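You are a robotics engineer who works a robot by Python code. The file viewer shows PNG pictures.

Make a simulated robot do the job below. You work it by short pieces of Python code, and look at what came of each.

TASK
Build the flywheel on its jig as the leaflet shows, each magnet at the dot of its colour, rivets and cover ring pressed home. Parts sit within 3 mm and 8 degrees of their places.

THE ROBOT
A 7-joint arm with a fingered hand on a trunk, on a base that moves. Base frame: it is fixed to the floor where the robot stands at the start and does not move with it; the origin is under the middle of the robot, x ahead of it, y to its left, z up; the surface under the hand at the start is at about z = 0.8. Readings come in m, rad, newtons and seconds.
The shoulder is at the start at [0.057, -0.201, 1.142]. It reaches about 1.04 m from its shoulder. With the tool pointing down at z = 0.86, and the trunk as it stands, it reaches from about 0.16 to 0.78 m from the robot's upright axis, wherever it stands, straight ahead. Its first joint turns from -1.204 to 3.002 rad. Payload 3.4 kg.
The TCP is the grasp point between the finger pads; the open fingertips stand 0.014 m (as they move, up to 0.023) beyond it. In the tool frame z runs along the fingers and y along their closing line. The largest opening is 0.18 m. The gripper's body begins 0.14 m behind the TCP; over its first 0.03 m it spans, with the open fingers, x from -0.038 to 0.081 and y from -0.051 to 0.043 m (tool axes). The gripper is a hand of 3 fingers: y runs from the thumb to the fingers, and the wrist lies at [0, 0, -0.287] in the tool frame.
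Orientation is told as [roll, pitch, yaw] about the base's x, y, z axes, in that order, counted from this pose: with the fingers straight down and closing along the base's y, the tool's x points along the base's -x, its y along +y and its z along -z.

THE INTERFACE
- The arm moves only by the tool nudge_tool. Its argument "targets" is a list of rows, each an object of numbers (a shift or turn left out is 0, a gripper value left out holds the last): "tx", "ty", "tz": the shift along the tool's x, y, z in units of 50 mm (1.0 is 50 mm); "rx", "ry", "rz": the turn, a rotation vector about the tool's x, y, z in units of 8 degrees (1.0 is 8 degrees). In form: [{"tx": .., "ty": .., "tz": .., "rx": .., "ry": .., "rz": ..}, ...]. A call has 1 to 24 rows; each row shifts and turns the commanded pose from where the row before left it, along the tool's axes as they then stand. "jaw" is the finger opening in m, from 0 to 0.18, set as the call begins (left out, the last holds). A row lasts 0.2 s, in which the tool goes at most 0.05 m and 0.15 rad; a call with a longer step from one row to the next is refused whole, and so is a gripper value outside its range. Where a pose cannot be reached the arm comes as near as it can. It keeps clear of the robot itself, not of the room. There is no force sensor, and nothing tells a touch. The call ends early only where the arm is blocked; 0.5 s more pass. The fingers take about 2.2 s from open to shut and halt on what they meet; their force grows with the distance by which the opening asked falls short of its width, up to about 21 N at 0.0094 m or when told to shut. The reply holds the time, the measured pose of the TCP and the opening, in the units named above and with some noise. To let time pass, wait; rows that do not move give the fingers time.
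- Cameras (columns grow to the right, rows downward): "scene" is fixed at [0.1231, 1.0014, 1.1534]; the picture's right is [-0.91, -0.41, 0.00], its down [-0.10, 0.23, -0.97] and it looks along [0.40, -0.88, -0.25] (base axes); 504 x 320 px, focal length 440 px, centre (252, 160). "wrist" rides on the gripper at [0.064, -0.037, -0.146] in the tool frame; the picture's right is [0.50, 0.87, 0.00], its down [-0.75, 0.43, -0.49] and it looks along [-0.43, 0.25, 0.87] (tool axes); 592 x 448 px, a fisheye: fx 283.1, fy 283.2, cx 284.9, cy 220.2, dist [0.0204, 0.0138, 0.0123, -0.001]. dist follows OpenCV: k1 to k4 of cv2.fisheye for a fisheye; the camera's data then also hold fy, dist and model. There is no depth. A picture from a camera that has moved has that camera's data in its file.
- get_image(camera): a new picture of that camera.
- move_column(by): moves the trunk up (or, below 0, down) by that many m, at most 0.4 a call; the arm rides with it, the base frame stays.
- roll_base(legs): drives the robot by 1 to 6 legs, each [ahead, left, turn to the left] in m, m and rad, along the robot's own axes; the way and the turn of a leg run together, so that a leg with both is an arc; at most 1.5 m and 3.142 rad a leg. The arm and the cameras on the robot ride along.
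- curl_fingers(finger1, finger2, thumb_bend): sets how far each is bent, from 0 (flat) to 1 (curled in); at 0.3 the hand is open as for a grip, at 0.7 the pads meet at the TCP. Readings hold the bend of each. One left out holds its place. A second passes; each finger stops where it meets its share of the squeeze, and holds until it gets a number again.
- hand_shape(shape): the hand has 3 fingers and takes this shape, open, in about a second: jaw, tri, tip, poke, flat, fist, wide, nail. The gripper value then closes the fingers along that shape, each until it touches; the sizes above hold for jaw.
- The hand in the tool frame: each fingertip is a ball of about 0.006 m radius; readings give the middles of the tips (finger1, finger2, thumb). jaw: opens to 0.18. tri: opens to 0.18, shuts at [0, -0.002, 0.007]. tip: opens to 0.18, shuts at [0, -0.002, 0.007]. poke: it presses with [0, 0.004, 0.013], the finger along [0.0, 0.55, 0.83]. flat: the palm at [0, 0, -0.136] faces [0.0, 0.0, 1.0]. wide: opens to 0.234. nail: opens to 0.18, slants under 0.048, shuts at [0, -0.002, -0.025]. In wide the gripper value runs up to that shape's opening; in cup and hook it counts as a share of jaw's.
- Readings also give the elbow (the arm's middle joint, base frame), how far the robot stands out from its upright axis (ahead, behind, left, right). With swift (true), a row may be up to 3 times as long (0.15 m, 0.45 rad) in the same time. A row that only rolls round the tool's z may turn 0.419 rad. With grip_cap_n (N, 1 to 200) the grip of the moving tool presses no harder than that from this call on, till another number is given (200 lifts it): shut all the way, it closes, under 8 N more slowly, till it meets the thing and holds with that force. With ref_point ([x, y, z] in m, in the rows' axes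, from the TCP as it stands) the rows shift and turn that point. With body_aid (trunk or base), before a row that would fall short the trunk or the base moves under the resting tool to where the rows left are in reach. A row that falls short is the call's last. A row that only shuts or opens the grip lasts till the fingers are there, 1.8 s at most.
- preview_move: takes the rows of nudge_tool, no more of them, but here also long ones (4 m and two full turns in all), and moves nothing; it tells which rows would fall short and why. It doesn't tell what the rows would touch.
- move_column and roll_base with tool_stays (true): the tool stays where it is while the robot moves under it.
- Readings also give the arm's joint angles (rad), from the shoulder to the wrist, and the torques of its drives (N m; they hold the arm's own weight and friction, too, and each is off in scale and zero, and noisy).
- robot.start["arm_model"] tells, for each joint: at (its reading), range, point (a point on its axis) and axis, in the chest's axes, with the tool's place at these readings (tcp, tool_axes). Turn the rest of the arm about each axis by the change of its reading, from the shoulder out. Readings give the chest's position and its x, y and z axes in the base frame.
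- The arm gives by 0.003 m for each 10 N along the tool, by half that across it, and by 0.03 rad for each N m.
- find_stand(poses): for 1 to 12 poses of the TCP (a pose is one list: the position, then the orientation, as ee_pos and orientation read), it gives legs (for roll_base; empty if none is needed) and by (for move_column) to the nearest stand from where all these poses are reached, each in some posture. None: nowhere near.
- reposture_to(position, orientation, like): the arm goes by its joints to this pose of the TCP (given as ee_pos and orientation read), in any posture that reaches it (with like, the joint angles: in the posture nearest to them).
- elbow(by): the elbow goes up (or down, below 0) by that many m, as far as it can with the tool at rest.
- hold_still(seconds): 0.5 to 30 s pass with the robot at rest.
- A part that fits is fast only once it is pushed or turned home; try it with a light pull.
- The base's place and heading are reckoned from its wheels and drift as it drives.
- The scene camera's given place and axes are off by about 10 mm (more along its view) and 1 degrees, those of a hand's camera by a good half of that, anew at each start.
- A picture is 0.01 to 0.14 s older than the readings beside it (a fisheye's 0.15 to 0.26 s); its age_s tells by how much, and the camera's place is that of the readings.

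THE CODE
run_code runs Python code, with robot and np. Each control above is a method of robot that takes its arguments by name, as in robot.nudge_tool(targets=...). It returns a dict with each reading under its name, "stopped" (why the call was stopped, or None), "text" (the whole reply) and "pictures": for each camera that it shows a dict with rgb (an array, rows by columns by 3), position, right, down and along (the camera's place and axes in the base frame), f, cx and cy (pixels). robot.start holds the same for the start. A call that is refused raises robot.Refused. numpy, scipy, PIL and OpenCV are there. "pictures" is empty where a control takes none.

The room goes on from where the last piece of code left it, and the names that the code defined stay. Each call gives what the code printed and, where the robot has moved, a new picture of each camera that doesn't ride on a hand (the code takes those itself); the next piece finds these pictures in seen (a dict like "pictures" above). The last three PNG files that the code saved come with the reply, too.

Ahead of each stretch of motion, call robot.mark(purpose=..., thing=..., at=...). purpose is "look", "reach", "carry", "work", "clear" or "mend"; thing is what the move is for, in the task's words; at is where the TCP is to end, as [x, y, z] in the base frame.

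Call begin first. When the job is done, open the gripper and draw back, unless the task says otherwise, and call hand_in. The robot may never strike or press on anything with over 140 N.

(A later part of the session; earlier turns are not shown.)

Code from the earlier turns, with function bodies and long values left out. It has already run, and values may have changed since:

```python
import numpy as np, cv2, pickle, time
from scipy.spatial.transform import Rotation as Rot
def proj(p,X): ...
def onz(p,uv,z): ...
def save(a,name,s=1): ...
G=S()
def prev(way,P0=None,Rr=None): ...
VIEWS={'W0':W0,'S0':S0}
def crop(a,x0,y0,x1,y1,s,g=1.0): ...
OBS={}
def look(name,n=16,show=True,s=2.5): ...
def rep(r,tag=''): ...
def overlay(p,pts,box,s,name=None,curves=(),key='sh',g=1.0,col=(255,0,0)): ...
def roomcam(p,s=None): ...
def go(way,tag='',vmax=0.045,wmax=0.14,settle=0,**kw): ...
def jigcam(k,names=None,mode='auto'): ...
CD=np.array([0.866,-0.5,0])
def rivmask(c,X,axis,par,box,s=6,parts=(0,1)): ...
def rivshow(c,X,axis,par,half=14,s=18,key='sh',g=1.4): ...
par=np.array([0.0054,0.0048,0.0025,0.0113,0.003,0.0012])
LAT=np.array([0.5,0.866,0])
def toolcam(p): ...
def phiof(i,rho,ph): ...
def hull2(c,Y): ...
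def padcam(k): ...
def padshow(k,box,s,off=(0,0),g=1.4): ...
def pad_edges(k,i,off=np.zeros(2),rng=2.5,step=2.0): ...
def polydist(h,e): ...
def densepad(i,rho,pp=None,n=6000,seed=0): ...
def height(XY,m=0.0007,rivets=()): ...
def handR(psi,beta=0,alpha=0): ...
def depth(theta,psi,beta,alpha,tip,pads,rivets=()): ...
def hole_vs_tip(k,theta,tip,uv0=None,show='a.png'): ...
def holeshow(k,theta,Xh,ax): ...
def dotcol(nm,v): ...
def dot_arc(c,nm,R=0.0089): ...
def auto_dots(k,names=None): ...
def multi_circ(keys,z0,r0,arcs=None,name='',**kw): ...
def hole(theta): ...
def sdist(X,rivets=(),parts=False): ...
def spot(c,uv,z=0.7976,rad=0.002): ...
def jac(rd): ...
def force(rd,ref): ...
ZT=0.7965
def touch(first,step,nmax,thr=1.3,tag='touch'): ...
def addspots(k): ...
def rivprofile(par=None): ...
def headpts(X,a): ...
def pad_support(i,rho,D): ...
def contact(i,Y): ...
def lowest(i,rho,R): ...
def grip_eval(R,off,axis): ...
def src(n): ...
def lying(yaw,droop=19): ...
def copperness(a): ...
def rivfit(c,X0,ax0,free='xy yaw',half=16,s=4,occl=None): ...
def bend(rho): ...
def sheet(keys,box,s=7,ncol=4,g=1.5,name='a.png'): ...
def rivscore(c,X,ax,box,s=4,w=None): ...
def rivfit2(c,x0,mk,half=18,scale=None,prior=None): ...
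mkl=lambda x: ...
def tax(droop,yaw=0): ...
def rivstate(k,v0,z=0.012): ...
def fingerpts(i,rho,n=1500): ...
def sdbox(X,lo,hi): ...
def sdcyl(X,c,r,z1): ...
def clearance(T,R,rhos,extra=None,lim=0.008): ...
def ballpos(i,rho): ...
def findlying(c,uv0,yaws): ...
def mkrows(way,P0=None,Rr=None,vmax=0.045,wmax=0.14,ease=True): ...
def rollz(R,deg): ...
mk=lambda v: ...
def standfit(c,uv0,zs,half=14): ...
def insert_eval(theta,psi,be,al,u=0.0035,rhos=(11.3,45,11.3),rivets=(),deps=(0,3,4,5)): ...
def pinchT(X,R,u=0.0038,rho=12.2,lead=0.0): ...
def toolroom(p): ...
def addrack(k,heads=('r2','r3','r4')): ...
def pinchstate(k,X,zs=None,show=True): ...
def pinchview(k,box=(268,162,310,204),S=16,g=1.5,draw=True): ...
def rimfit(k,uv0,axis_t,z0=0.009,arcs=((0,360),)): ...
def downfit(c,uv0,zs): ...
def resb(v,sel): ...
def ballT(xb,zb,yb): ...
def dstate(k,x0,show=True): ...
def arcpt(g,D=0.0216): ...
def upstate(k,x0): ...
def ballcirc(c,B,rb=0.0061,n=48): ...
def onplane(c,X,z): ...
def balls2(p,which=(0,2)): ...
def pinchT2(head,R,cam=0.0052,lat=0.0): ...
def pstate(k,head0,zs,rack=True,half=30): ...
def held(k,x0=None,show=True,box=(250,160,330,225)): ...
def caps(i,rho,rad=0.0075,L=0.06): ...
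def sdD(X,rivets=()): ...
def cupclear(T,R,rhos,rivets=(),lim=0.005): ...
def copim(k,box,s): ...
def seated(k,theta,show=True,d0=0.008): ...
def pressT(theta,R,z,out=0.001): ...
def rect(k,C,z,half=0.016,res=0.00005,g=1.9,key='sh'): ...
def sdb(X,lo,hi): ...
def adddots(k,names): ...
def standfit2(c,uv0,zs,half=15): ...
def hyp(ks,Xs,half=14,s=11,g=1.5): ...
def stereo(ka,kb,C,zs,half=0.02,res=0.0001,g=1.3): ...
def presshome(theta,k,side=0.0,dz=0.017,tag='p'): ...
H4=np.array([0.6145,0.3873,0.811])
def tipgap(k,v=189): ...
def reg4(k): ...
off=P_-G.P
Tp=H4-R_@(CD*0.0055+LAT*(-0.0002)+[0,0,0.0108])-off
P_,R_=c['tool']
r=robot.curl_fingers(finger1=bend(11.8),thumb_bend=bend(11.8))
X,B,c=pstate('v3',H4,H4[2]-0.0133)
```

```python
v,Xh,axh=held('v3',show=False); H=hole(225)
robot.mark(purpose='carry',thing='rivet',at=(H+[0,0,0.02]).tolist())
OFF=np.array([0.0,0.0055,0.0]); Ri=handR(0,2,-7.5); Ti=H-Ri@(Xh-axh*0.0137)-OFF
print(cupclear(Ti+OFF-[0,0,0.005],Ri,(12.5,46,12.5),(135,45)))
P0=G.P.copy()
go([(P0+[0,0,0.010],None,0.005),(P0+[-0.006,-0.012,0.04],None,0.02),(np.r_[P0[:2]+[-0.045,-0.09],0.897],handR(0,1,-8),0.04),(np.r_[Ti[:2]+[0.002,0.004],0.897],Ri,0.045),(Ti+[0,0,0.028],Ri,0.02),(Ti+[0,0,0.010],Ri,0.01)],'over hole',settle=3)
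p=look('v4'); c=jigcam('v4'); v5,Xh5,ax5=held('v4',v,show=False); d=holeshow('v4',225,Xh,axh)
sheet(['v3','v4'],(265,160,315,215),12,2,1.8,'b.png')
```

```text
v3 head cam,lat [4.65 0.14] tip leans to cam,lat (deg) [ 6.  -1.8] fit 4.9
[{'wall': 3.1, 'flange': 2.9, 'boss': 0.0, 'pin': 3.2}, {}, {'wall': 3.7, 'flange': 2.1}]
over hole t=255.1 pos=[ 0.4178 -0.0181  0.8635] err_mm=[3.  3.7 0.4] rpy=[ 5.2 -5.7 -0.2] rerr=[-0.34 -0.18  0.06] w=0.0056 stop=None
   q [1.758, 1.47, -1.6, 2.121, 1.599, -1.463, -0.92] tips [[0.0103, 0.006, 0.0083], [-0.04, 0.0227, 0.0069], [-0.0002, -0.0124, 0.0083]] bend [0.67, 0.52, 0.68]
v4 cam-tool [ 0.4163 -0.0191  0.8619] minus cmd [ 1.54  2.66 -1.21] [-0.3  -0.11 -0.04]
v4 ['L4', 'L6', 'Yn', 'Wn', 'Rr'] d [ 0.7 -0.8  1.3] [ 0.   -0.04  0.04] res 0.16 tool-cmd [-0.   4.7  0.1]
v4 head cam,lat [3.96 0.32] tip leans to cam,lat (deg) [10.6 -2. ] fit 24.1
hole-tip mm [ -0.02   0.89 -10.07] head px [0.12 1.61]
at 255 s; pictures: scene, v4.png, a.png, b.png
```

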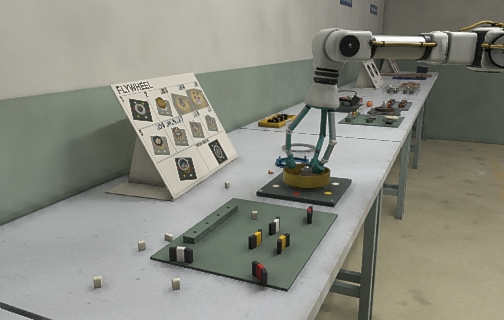

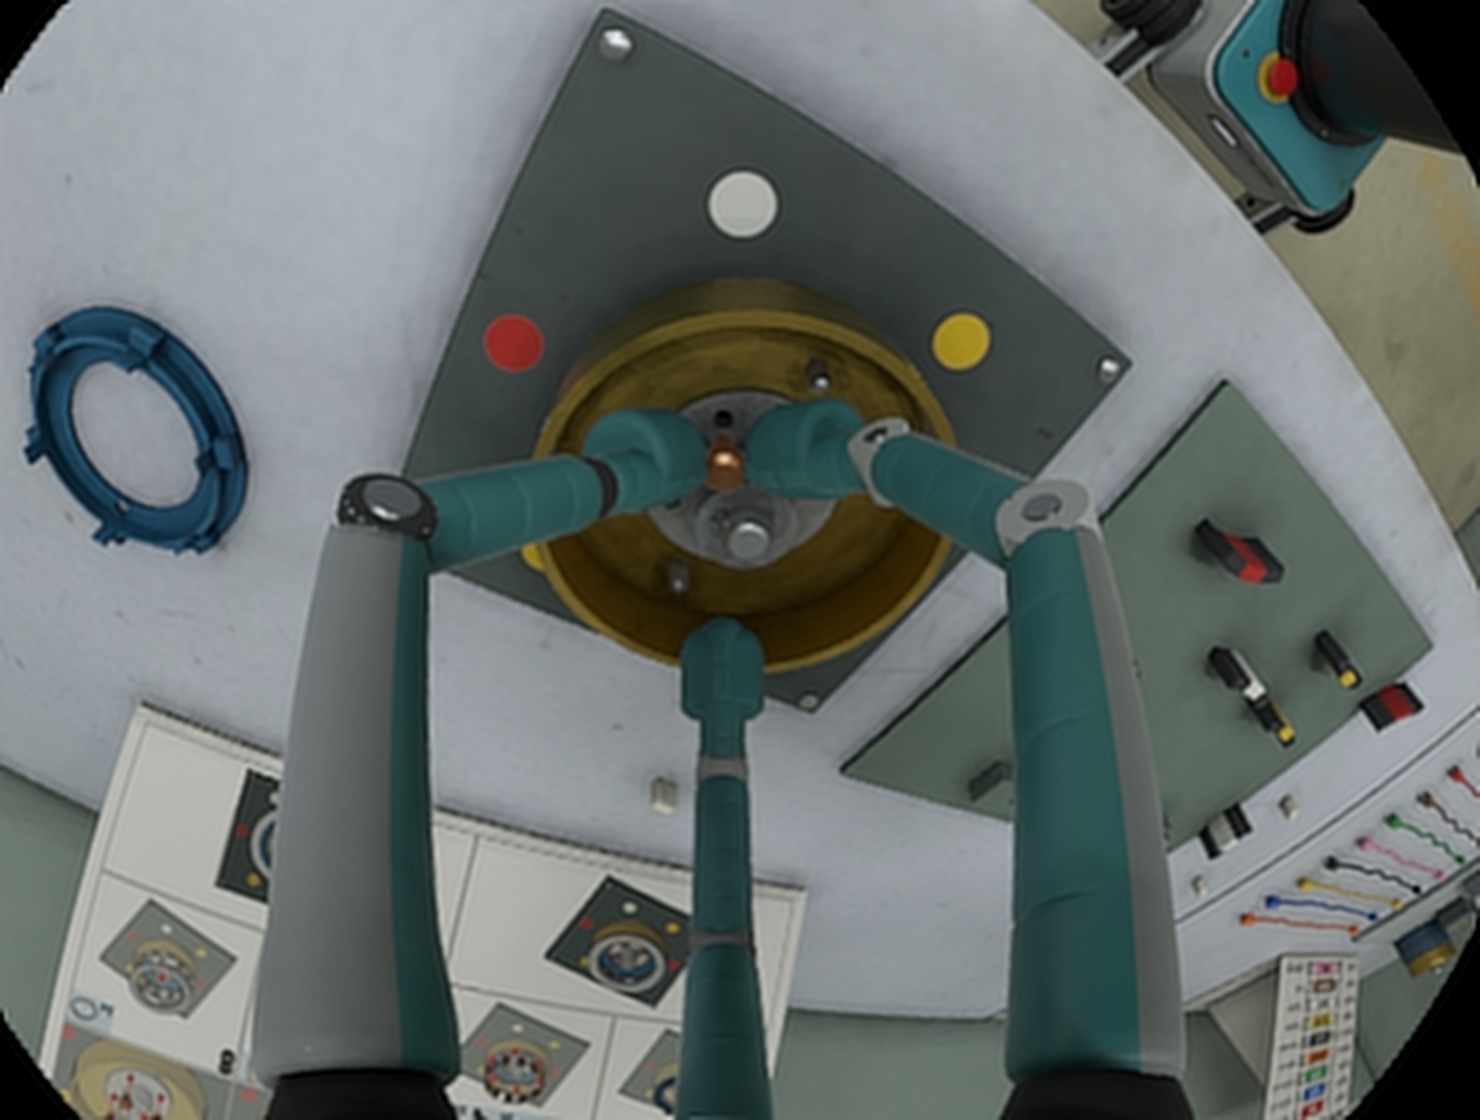

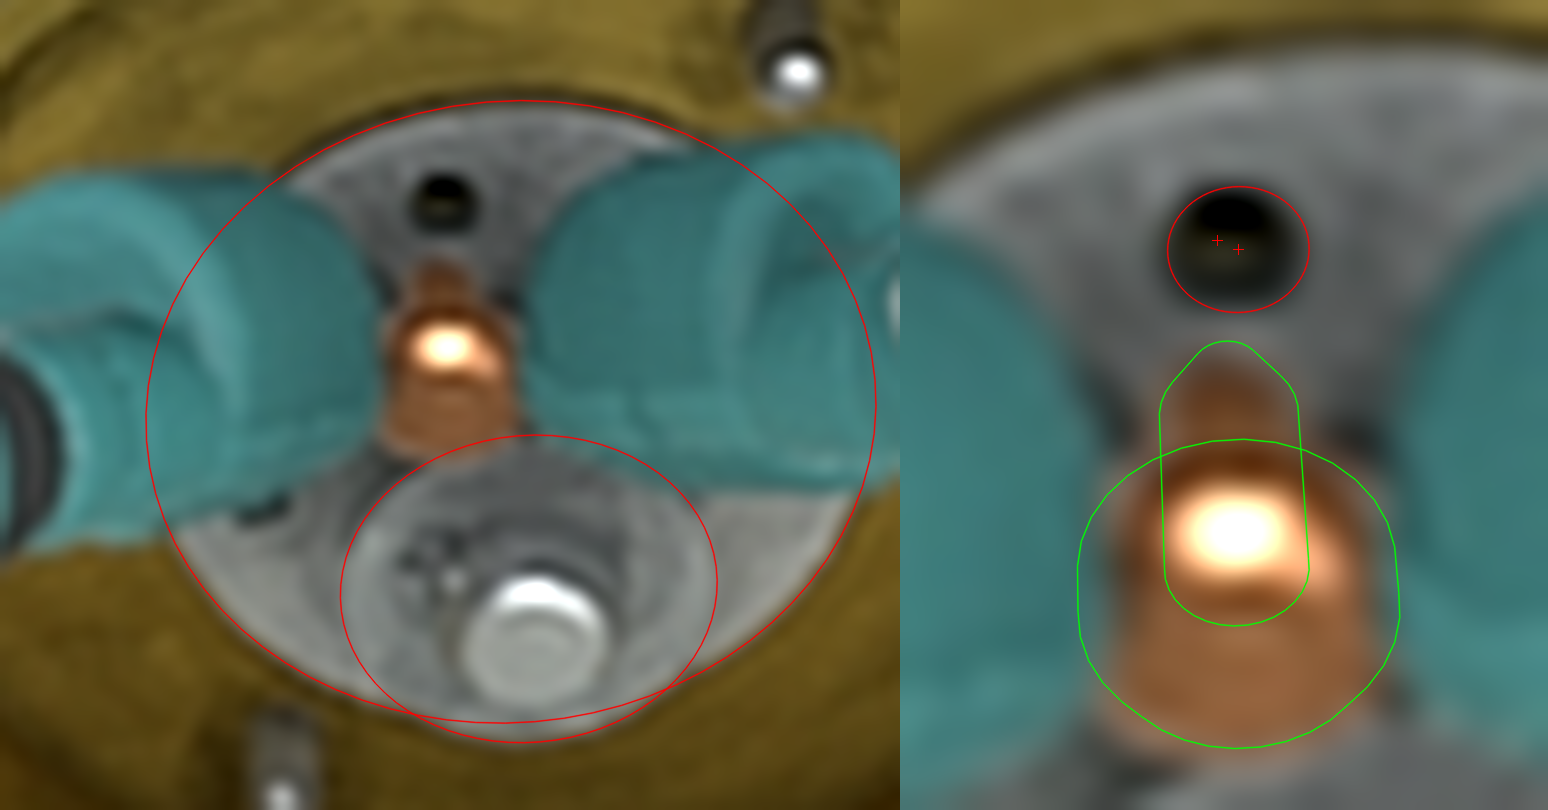

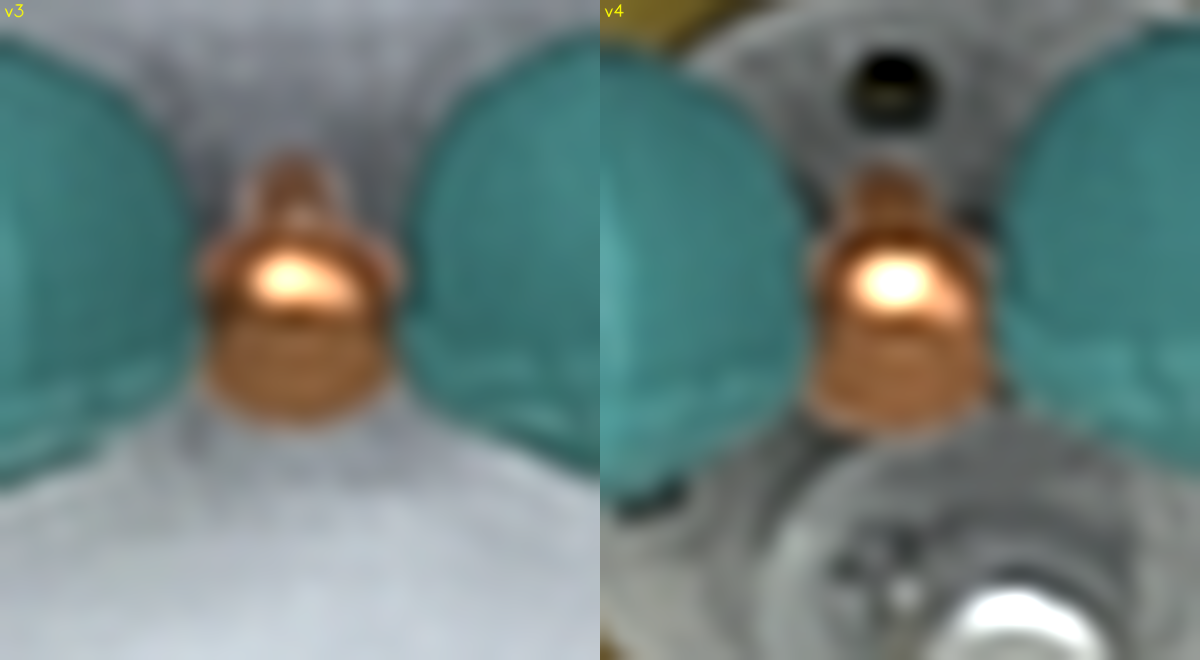

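```python
Xh=Xh-CD*0.0003; P_,R_=G.cams['v4']['tool']; Rz4=Rot.from_euler('z',4,degrees=True).as_matrix()
d=H-(P_+Rz4@R_@(Xh-axh*0.0137))-R_@LAT*0.0001*[1,1,0]; print(np.round(d*1e3,2))
go([(G.P+d*[1,1,0.5],Rz4@G.R),(G.P+d+[0,0,0.0017],Rz4@G.R)],'near hole',settle=3); ref=G.last
p=look('v5',show=False); c=jigcam('v5'); d=holeshow('v5',225,Xh,axh)
```

```text
[ -0.37   0.94 -10.11]
near hole t=256.1 pos=[ 0.4191 -0.0173  0.8563] err_mm=[4.7 3.5 1.6] rpy=[ 5.2 -5.6  3.7] rerr=[-0.34 -0.09 -0.1 ] w=0.0056 stop=None
   q [1.74, 1.466, -1.604, 2.112, 1.597, -1.449, -0.995] tips [[0.0103, 0.006, 0.0083], [-0.04, 0.0227, 0.0069], [-0.0002, -0.0124, 0.0083]] bend [0.67, 0.52, 0.68]
v5 cam-tool [ 0.4174 -0.017   0.8542] minus cmd [ 2.96  3.86 -0.49] [-0.27 -0.05 -0.05]
v5 ['L6', 'Yn', 'Wn', 'Rr'] d [-0.7 -1.9  0.4] [ 0.02 -0.02  0.01] res 0.13 tool-cmd [-0.   4.9 -0.1]
hole-tip mm [-0.04 -0.04 -1.53] head px [0.18 1.05]
at 256 s; pictures: scene, a.png, b.png
```

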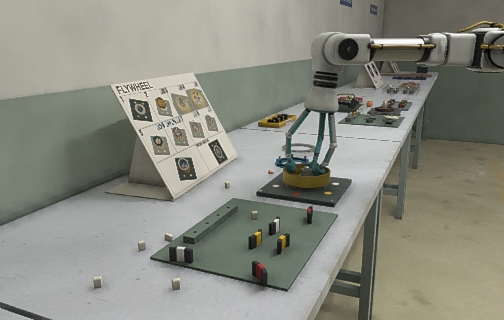

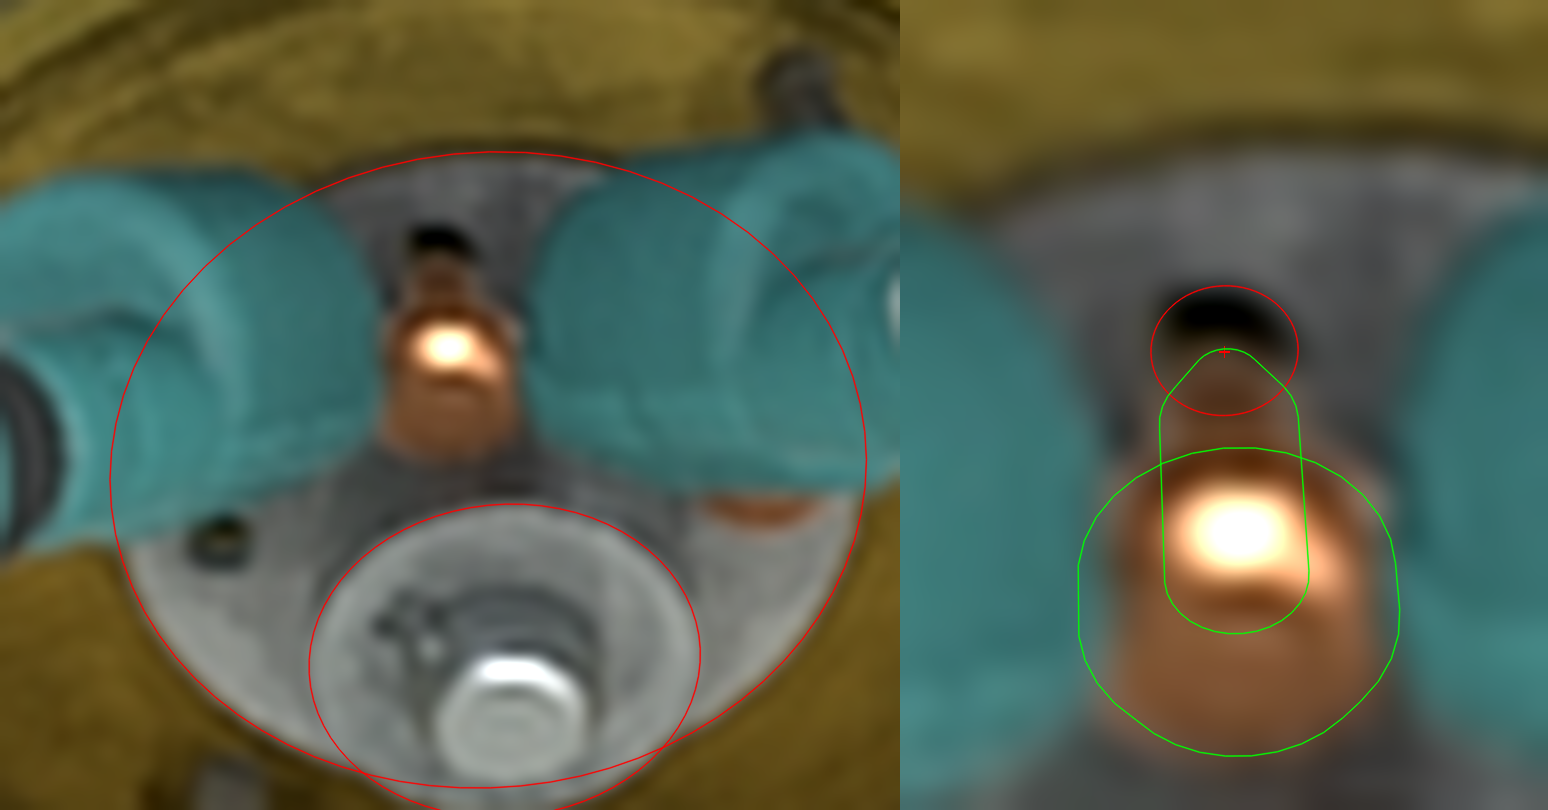

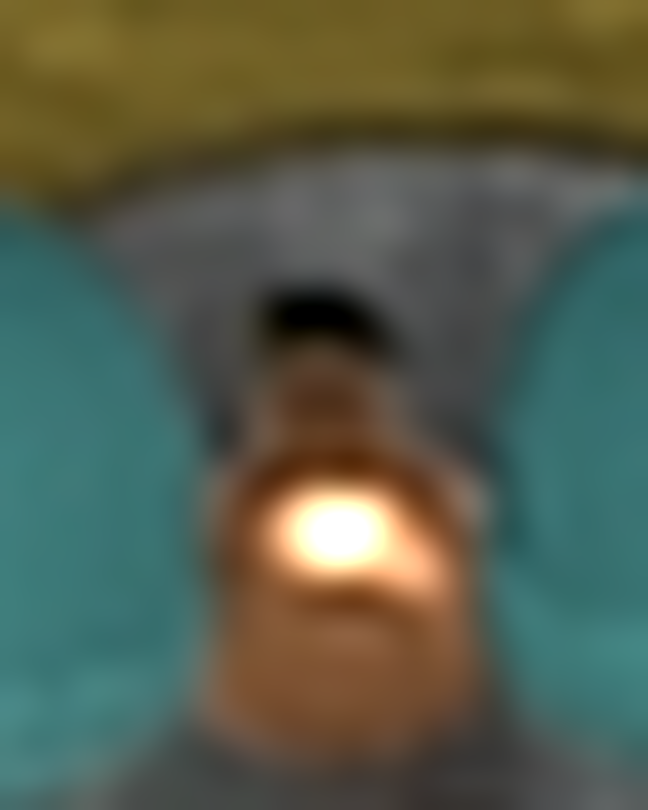

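```python
R_=G.cams['v5']['tool'][1]; cdw=R_@CD*[1,1,0]; law=R_@LAT*[1,1,0]; P0=G.P.copy()
go([(P0+cdw*0.0002+[0,0,-0.004],None,0.002),(P0+cdw*0.0013+[0,0,-0.0072],None,0.0017)],'enter',settle=2); print(force(G.last,ref))
p=look('v6',show=False); c=jigcam('v6'); d=holeshow('v6',225,Xh,axh)
sheet(['v5','v6'],(260,158,320,215),11,2,1.8,'b.png')
```

```text
enter t=257.7 pos=[ 0.4178 -0.02    0.8485] err_mm=[4.5 1.5 1. ] rpy=[ 5.2 -5.6  3.7] rerr=[-0.34 -0.09 -0.1 ] w=0.0056 stop=None
   q [1.728, 1.47, -1.611, 2.112, 1.587, -1.433, -0.997] tips [[0.0103, 0.006, 0.0083], [-0.04, 0.0227, 0.0069], [0.0002, -0.011, 0.0082]] bend [0.67, 0.52, 0.68]
[-0.5 -0.1  0.9]
v6 cam-tool [ 0.4154 -0.0182  0.8473] minus cmd [ 2.07  3.32 -0.21] [-0.18 -0.04 -0.11]
v6 ['L6', 'Yn', 'Wn', 'Rr'] d [ 0.3 -2.2  0.3] [-0.   -0.03  0.04] res 0.17 tool-cmd [0.  4.  0.1]
hole-tip mm [0.98 1.46 5.47] head px [0.09 1.45]
at 258 s; pictures: scene, a.png, b.png
```

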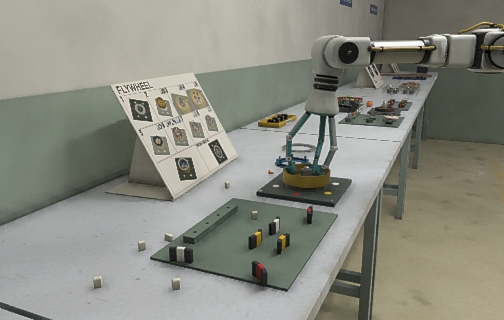

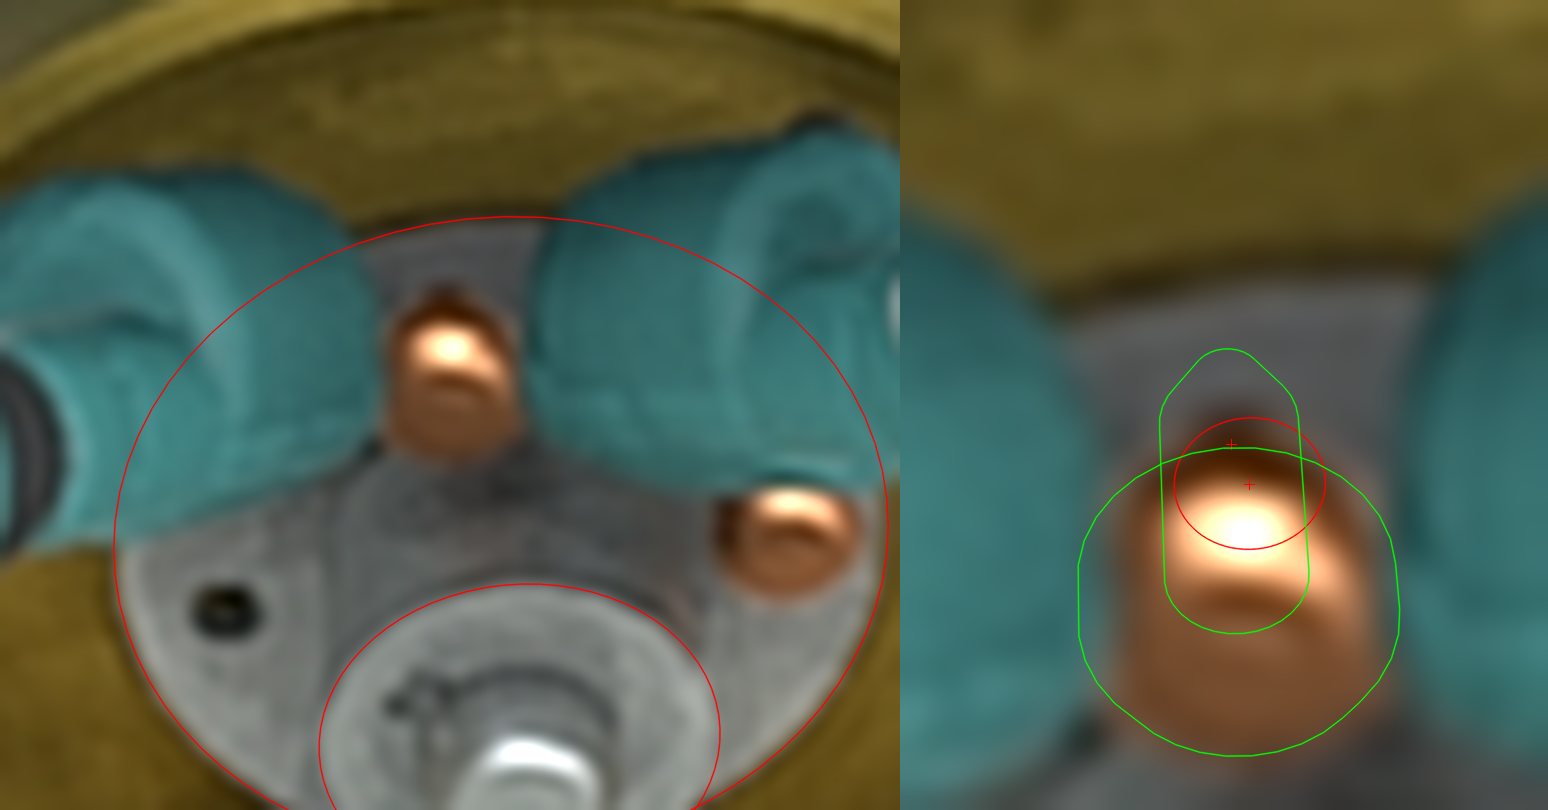

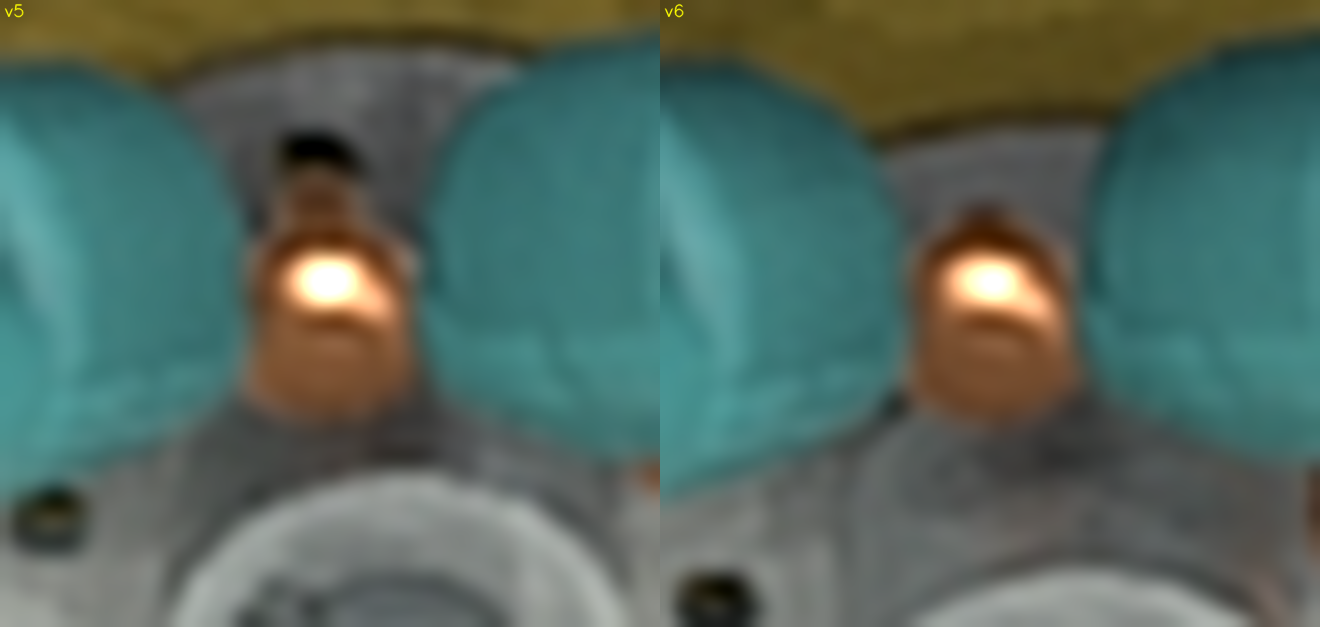

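```python
r=robot.curl_fingers(finger1=bend(15),thumb_bend=bend(15)); rep(r,'let go'); print(force(G.last,ref))
p=look('v7',show=False); c=jigcam('v7'); seated('v7',225); sheet(['v6','v7'],(235,150,335,235),7,2,1.4,'b.png')
```

```text
let go t=258.9 pos=[ 0.4176 -0.0204  0.8482] err_mm=[4.3 1.1 0.7] rpy=[ 5.2 -5.6  3.7] rerr=[-0.34 -0.09 -0.1 ] w=0.0123 stop=None
   q [1.726, 1.47, -1.611, 2.112, 1.587, -1.431, -0.998] tips [[0.0145, 0.0074, 0.0063], [-0.04, 0.0227, 0.0069], [0.0001, -0.0159, 0.0078]] bend [0.66, 0.52, 0.66]
[-0.4  0.2  1. ]
v7 cam-tool [ 0.4151 -0.0186  0.847 ] minus cmd [ 1.79  2.93 -0.49] [-0.18 -0.05 -0.11]
v7 ['L6', 'Yn', 'Wn', 'Rr'] d [ 0.7 -1.   0.4] [-0.   -0.02  0.05] res 0.18 tool-cmd [ 0.2  4.9 -0.1]
depth 11.4 sideways 0.0 fit 22.9
at 259 s; pictures: scene, a.png, b.png
```

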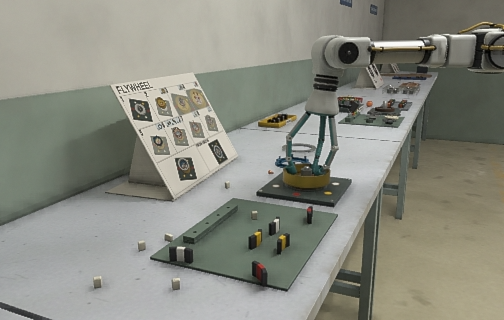

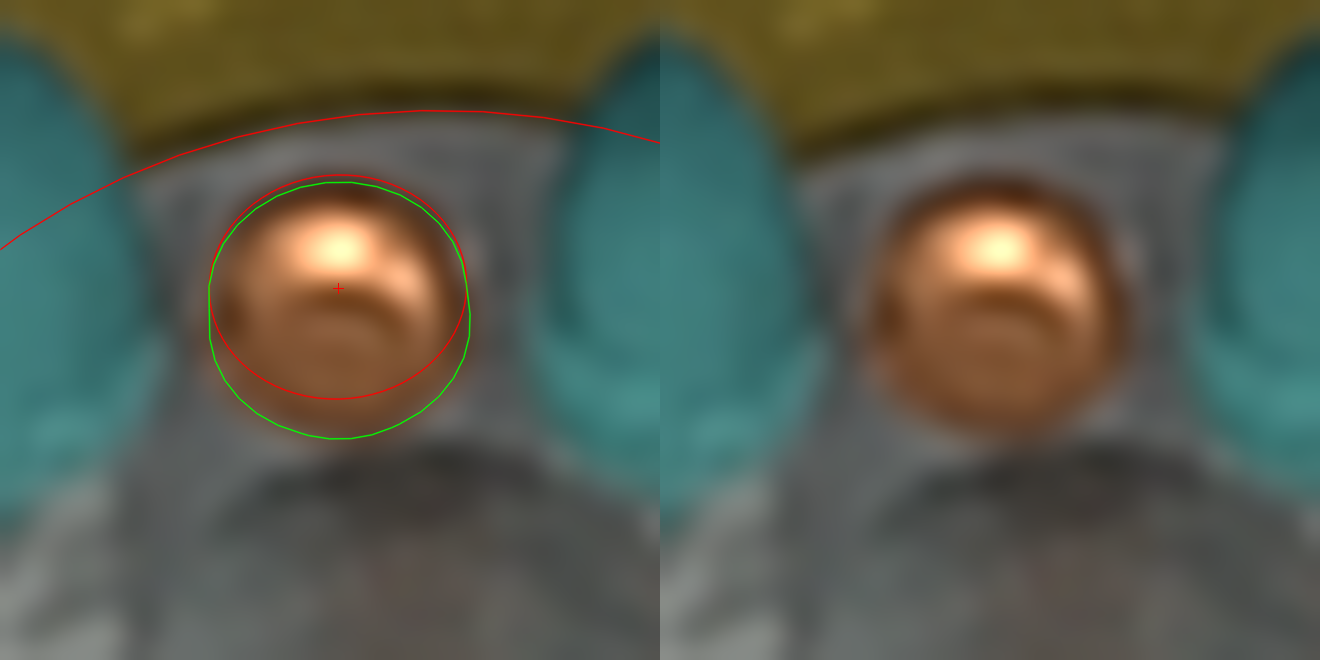

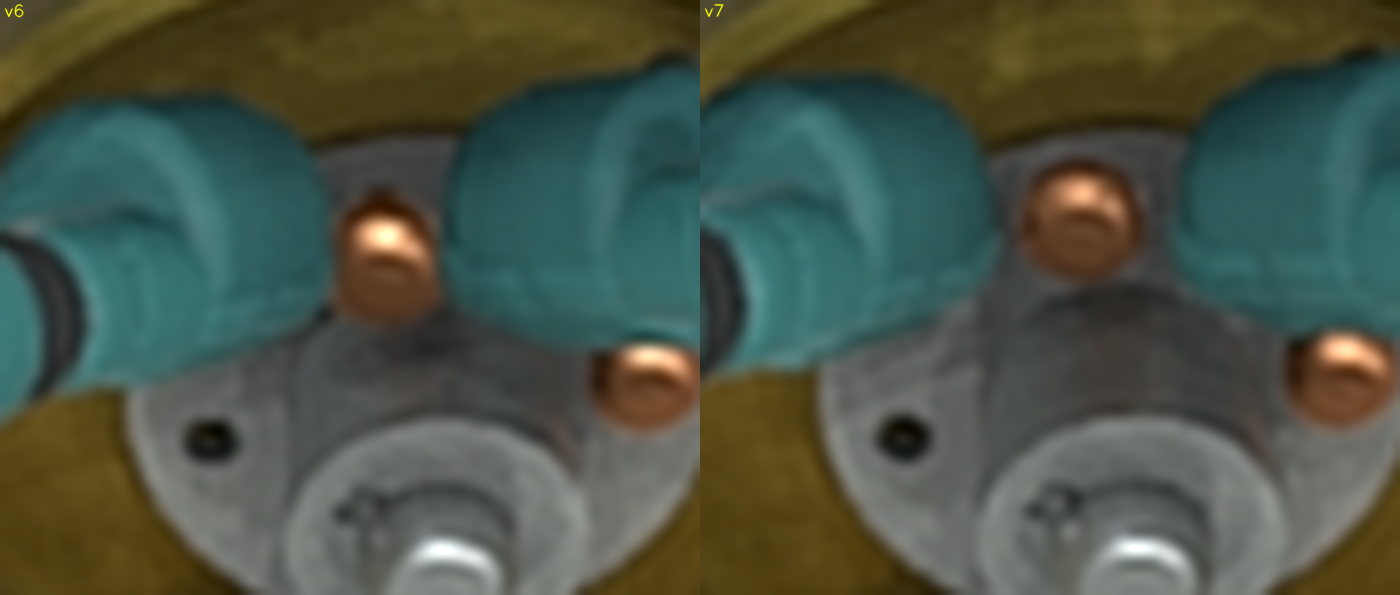

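```python
R=handR(225+132,3.5,-5); print(cupclear(pressT(225,R,0.005),R,(7,46,7),(45,135),0.008))
Tq=presshome(225,'v7',0.0,tag='vp')
```

```text
[{'floor': 3.2, 'wall': 1.9, 'flange': -0.7, 'boss': 1.4, 'pin': 1.1}, {'floor': 7.1, 'wall': 5.7, 'flange': 3.2, 'pin': 5.0, 'r45': 4.7}, {'floor': 2.4, 'wall': 1.6, 'flange': -1.5, 'boss': 4.9}]
[{'floor': 3.0, 'wall': 1.7, 'flange': -0.9, 'boss': 1.4, 'pin': 0.9}, {'flange': 3.0, 'pin': 4.9}, {'floor': 2.2, 'wall': 1.4, 'flange': -1.7, 'boss': 4.9}]
up t=259.6 pos=[ 0.415  -0.022   0.8527] err_mm=[4.4 1.8 0.9] rpy=[ 5.3 -2.5 -3. ] rerr=[-0.26  0.13  0.08] w=0.0125 stop=None
   q [1.731, 1.447, -1.599, 2.084, 1.614, -1.485, -0.883] tips [[0.0145, 0.0074, 0.0063], [-0.04, 0.0227, 0.0069], [0.0001, -0.0159, 0.0078]] bend [0.66, 0.52, 0.66]
tips together t=260.4 pos=[ 0.4155 -0.0218  0.8527] err_mm=[4.9 2.  0.9] rpy=[ 5.2 -2.6 -3. ] rerr=[-0.38  0.02  0.07] w=0.0 stop=None
   q [1.731, 1.447, -1.597, 2.084, 1.614, -1.485, -0.883] tips [[0.0068, 0.0034, 0.0074], [-0.04, 0.0227, 0.0069], [-0.0001, -0.0071, 0.0084]] bend [0.7, 0.52, 0.7]
vp0 cam-tool [ 0.4147 -0.0209  0.8507] minus cmd [ 4.09  2.86 -1.1 ] [-0.4   0.03  0.11]
vp0 ['L6', 'Yn', 'Wn', 'Rr'] d [-1.5 -1.4  0.9] [ 0.02 -0.    0.01] res 0.18 tool-cmd [ 0.2  4.4 -0.2]
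tips over the hole [-0.7 -1.3 12.5]
press t=261.9 pos=[ 0.4156 -0.0214  0.8462] err_mm=[ 5.   2.4 11.4] rpy=[ 5.  -3.1 -3. ] rerr=[-0.52 -0.49  0.12] w=0.0 stop=None
   q [1.71, 1.443, -1.602, 2.075, 1.599, -1.463, -0.892] tips [[0.0076, 0.0043, 0.008], [-0.04, 0.0227, 0.0069], [0.0004, -0.0061, 0.007]] bend [0.69, 0.52, 0.7]
F [-2.4 -1.2 20.1]
vp1 cam-tool [ 0.4142 -0.0224  0.8448] minus cmd [ 3.62  1.41 10.02] [-0.5  -0.42  0.08]
vp1 ['Yn', 'Wn', 'Rr'] d [-0.5 -0.2 -0. ] [0.02 0.01 0.  ] res 0.06 tool-cmd [ 0.8  4.1 10. ]
tips over the hole [-0.  -1.5  5.7]
at 262 s; pictures: scene, a.png
```

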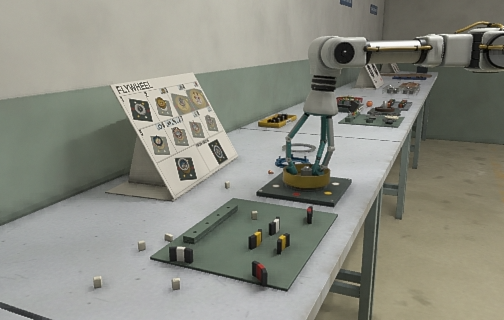

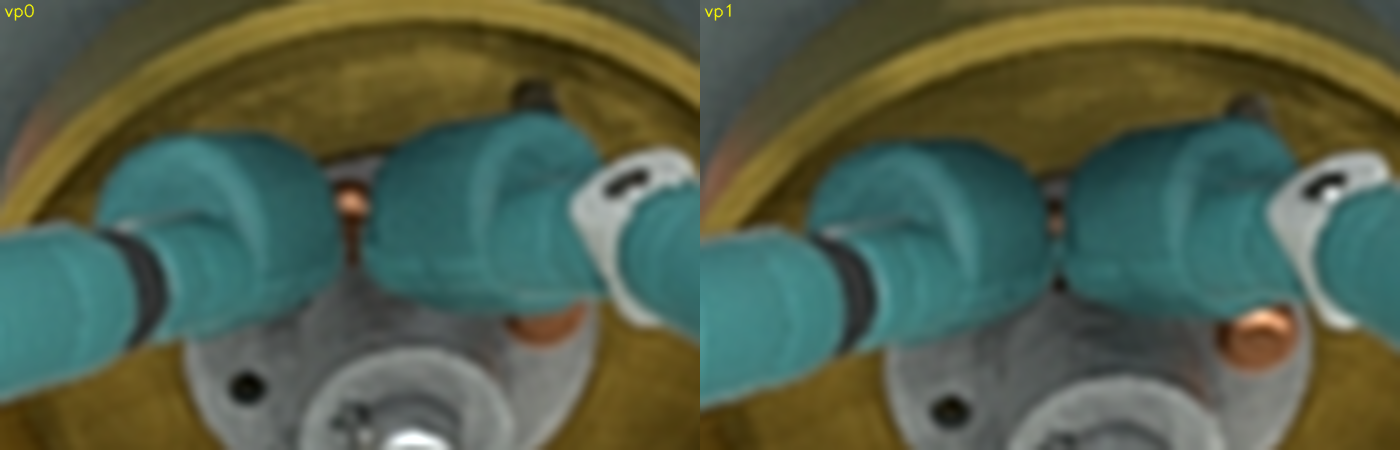

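```python
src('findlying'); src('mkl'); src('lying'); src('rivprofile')
def lyfit(k,X0,yaw0,zb=ZT,show=True,half=16):
    c=G.cams[k]
    mk=lambda v:(np.array([v[0],v[1],zb+0.0056]),lying(v[2],19))
    v,fv=rivfit2(c,np.array([X0[0],X0[1],yaw0],float),mk,half=half,scale=[0.001,0.001,5])
    print(k,'head',np.round(v[:2],4),'yaw',round(v[2],1),'fit',round(fv,1)); return v,rivshow(c,*mk(v),par,half=half,s=int(400/half/2),g=1.4),mk
c=G.cams['u4']; X=onz(c,np.array([1167/2.5,255/2.5]),ZT+0.0056); T=onz(c,np.array([1161/2.5,288/2.5]),ZT+0.0013); print(X,T,np.degrees(np.arctan2(*(T-X)[1::-1])), lying(0,19))
```

```text
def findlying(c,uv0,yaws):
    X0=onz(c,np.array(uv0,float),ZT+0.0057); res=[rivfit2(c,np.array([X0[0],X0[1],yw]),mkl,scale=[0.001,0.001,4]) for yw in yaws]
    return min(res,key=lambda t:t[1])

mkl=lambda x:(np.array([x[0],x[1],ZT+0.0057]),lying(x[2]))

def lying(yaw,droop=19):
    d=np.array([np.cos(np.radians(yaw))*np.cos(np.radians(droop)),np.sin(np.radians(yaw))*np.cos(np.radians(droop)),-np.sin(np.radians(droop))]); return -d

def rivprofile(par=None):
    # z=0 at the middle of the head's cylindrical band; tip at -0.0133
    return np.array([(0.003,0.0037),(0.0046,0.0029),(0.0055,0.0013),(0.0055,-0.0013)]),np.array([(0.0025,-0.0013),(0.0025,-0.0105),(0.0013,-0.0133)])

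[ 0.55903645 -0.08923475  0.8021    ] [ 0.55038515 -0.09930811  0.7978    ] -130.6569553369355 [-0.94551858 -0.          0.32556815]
at 262 s; pictures: none, as the robot has not moved
```

```python
va,ia,_=lyfit('u4',X,-131); vb,ib,_=lyfit('s5',X,-131); save(np.hstack([ia,ib]),'a.png')
c=G.cams['u4']; save(overlay(c,[],(380,90,480,170),12,curves=[np.array([[0.5205,y,0.8095] for y in np.linspace(-0.0981,0,30)]),np.array([[0.5205,y,0.7965] for y in np.linspace(-0.0981,0,30)]),np.array([[x,-0.0981,0.8095] for x in np.linspace(0.48,0.5205,30)])],g=1.7),'b.png')
def roomclear(T,R,rhos,lim=0.01):
    out=[]
    for i,rho in enumerate(rhos):
        C,rad,_=caps(i,rho); X=T+C@R.T
        D=dict(bench=X[:,2]-ZT,plate=sdb(X,(0.3306,-0.0981,0.7),(0.5205,0.0919,0.8095)),cup=sdcyl(X,G.jig,0.0585,0.8491),ring=sdcyl(X,(0.52,-0.208),0.056,0.822))
        out.append({k:round(float((v-rad).min())*1e3,1) for k,v in D.items() if (v-rad).min()<lim})
    return out
H1=np.array([va[0],va[1],ZT+0.0068]); psi=va[2]+150
for al in(0,-4):
    R=handR(psi,0,al); print(al,roomclear(pinchT2(H1,R,0.0055),R,(17,46,17)),roomclear(pinchT2(H1,R,0.0055),R,(12,46,12)))
tipP=np.array([0.5205+0.0015,-0.082,0.8095-0.004])
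for al,dr in((-25,40),(-20,55),(-15,70),(-8,90)):
    R=handR(-30,0,al); Hh=tipP+0.0133*np.array([np.cos(np.radians(dr)),0,np.sin(np.radians(dr))]); print(al,dr,roomclear(pinchT2(Hh,R,0.0045),R,(12,46,12)))
R=handR(psi,0,-4); R2=handR(-30,0,-25)
prev([(Tq+[0,0,0.045],G.R),(pinchT2(H1,R)+[0,0,0.05]-OFF,R),(pinchT2(H1,R)-OFF,R),(pinchT2(tipP+[0.01,0,0.0085],R2)-OFF,R2),(pinchT2(tipP+[0,0,0.0133],handR(-30,0,-8))-OFF,handR(-30,0,-8)),(hole(315)+[0,0,0.07]-OFF,handR(30,0,-8)),(hole(315)+[0,0,0.02]-OFF,handR(93,2,-8))])
```

```text
u4 head [ 0.5587 -0.0894] yaw -134.3 fit 3.0
s5 head [ 0.5587 -0.0897] yaw -135.1 fit 1.8
0 [{'bench': 0.7, 'plate': 2.2}, {'bench': 0.7}, {'bench': 0.7}] [{'bench': 0.7, 'plate': 4.6}, {'bench': 0.7}, {'bench': 0.7}]
-4 [{'bench': 0.6, 'plate': 1.1}, {'bench': 4.4}, {'bench': 0.6}] [{'bench': 0.8, 'plate': 3.5}, {'bench': 4.4}, {'bench': 0.8}]
-25 40 [{'plate': 0.1, 'cup': 9.4}, {}, {'plate': 2.8}]
-20 55 [{'plate': 2.2, 'cup': 9.0}, {}, {'plate': 4.2}]
-15 70 [{'plate': 3.5, 'cup': 8.4}, {}, {'plate': 4.3}]
-8 90 [{'plate': 3.3, 'cup': 7.9}, {}, {'plate': 3.3}]
every row is in reach
fingertips at the last pose, as now bent (base frame): [[0.439, -0.028, 0.841], [0.419, 0.018, 0.848], [0.45, -0.02, 0.842]]
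at 262 s; pictures: scene, a.png, b.png
```

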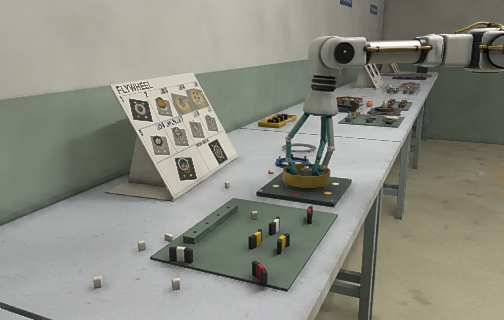

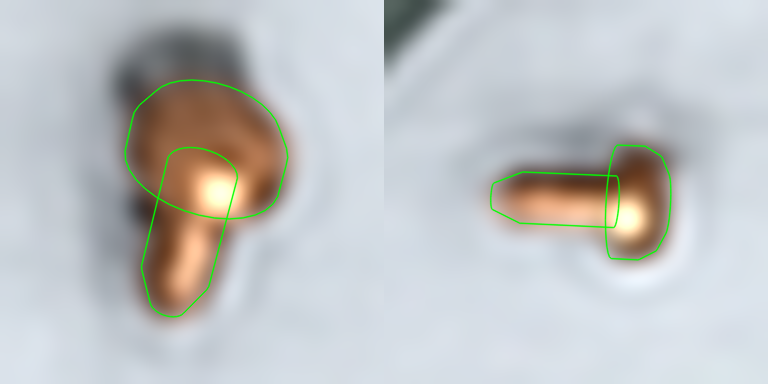

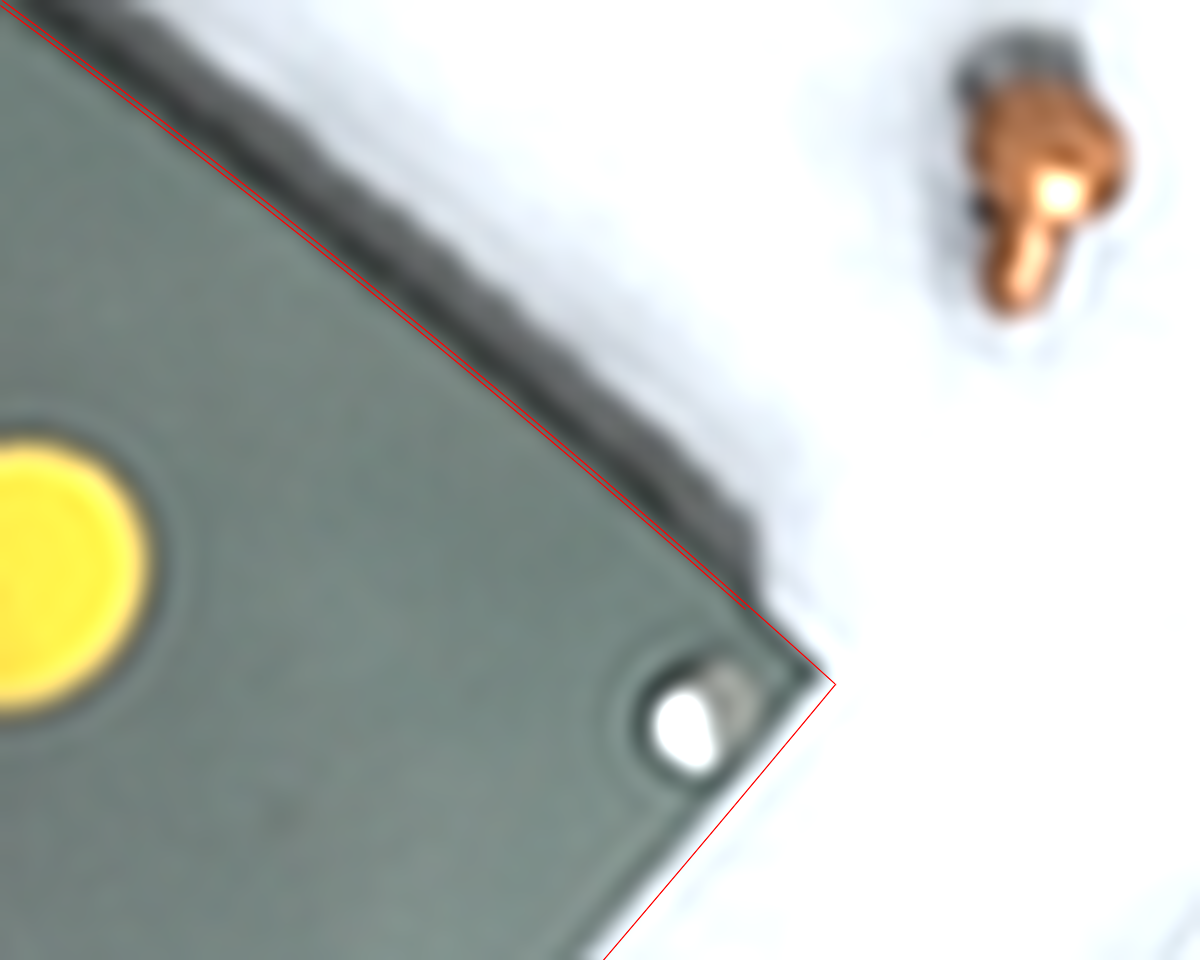

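```python
robot.mark(purpose='clear',thing='rivet',at=(Tq+[0,0,0.02]).tolist())
go([(Tq+[0,0,0.002],None,0.012),(Tq+[0,0,0.014],None)],'off')
r=robot.curl_fingers(finger1=bend(16.5),thumb_bend=bend(16.5)); rep(r,'open')
H1=np.array([0.5587,-0.0895,ZT+0.0071]); Rp=handR(15.4,0,-1.5); OFF1=np.array([-0.0003,0.0052,0.0]); Tp=pinchT2(H1,Rp,0.0052)-OFF1
robot.mark(purpose='mend',thing='rivet',at=Tp.tolist())
go([(Tq+[0.004,-0.002,0.042],handR(-2,2,-4),0.03),(Tp+[-0.035,0.018,0.078],handR(12,0,-2)),(Tp+[-0.004,0.002,0.045],Rp),(Tp+[0,0,0.012],Rp,0.018)],'to r1',settle=2)
def lstate(k,x0,zb=ZT):
    p=look(k,show=False); addspots(k); c=jigcam(k); P_,R_=c['tool']; v,im,mk=lyfit(k,x0,x0[2],zb); X,ax=mk(v); b=balls2(p); B={i:P_+R_@b[i] for i in b}
    cd=R_@CD; print('head in tool: cam,lat,z',np.round(np.array([CD,LAT,[0,0,1]])@(R_.T@(X-P_))*1e3,2),'shank off the camera line',round((v[2]-np.degrees(np.arctan2(cd[1],cd[0]))+180)%360-180,1),'tool',np.round(P_,4),'balls cam',[round(float(b[i]@CD)*1e3,1) for i in b],'lat',[round(float(b[i]@LAT)*1e3,1) for i in b],'over bench',[round(float(B[i][2]-zb-0.0061)*1e3,1) for i in b])
    uv=np.round(proj(c,X)).astype(int); box=(uv[0]-48,uv[1]-30,uv[0]+48,uv[1]+24)
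    im=overlay(c,[X],box,14,curves=[ballcirc(c,B[i],0.0063) for i in B],g=1.5)
    for q in rivmask(c,X,ax,par,box,14)[1]: cv2.polylines(im,[np.round(q*16).astype(np.int32)],True,(0,255,0),1,cv2.LINE_AA,4)
    save(np.vstack([im,crop(c['sh'],*box,14,1.5)]),'a.png'); return v,X,c
v,X,c=lstate('w0',va); save(crop(c['sh'],0,0,592,448,2.5),'b.png')
```

```text
off t=263.0 pos=[ 0.4142 -0.0216  0.8665] err_mm=[3.6 2.2 0.7] rpy=[ 5.2 -2.6 -2.9] rerr=[-0.38  0.02  0.19] w=0.0 stop=None
   q [1.735, 1.449, -1.564, 2.086, 1.632, -1.518, -0.881] tips [[0.0053, 0.0032, 0.0088], [-0.04, 0.0227, 0.0069], [-0.0002, -0.0055, 0.0077]] bend [0.7, 0.52, 0.7]
open t=264.0 pos=[ 0.4142 -0.0214  0.8666] err_mm=[3.6 2.4 0.8] rpy=[ 5.2 -2.6 -2.9] rerr=[-0.38  0.02  0.19] w=0.0114 stop=None
   q [1.735, 1.447, -1.562, 2.086, 1.634, -1.518, -0.881] tips [[0.0125, 0.0063, 0.0077], [-0.04, 0.0227, 0.0069], [0.0, -0.0158, 0.007]] bend [0.66, 0.52, 0.66]
to r1 t=266.1 pos=[ 0.5657 -0.089   0.827 ] err_mm=[3.2 2.2 0.7] rpy=[ 0.4 -1.3 15.6] rerr=[-0.33 -0.11  0.24] w=0.0114 stop=None
   q [1.693, 1.061, -1.63, 1.41, 1.578, -1.487, -1.494] tips [[0.0125, 0.0063, 0.0077], [-0.04, 0.0227, 0.0069], [0.0, -0.0158, 0.007]] bend [0.66, 0.52, 0.66]
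w0 cam-tool [ 0.5649 -0.0868  0.8247] minus cmd [ 2.46  4.37 -1.59] [-0.39 -0.14  0.19]
w0 ['spA', 'spB', 'Yf', 'Wf', 'Wn', 'Rr'] d [ 1.  -1.6  4.3] [0.05 0.18 0.17] res 4.3 tool-cmd [1.1 5.6 2.7]
w0 head [ 0.5583 -0.0878] yaw -134.2 fit 4.2
head in tool: cam,lat,z [ 5.88  2.34 26.78] shank off the camera line 0.1 tool [ 0.5636 -0.0856  0.829 ] balls cam [6.1, 6.4] lat [13.6, -14.0] over bench [15.6, 15.7]
at 266 s; pictures: scene, a.png, b.png
```

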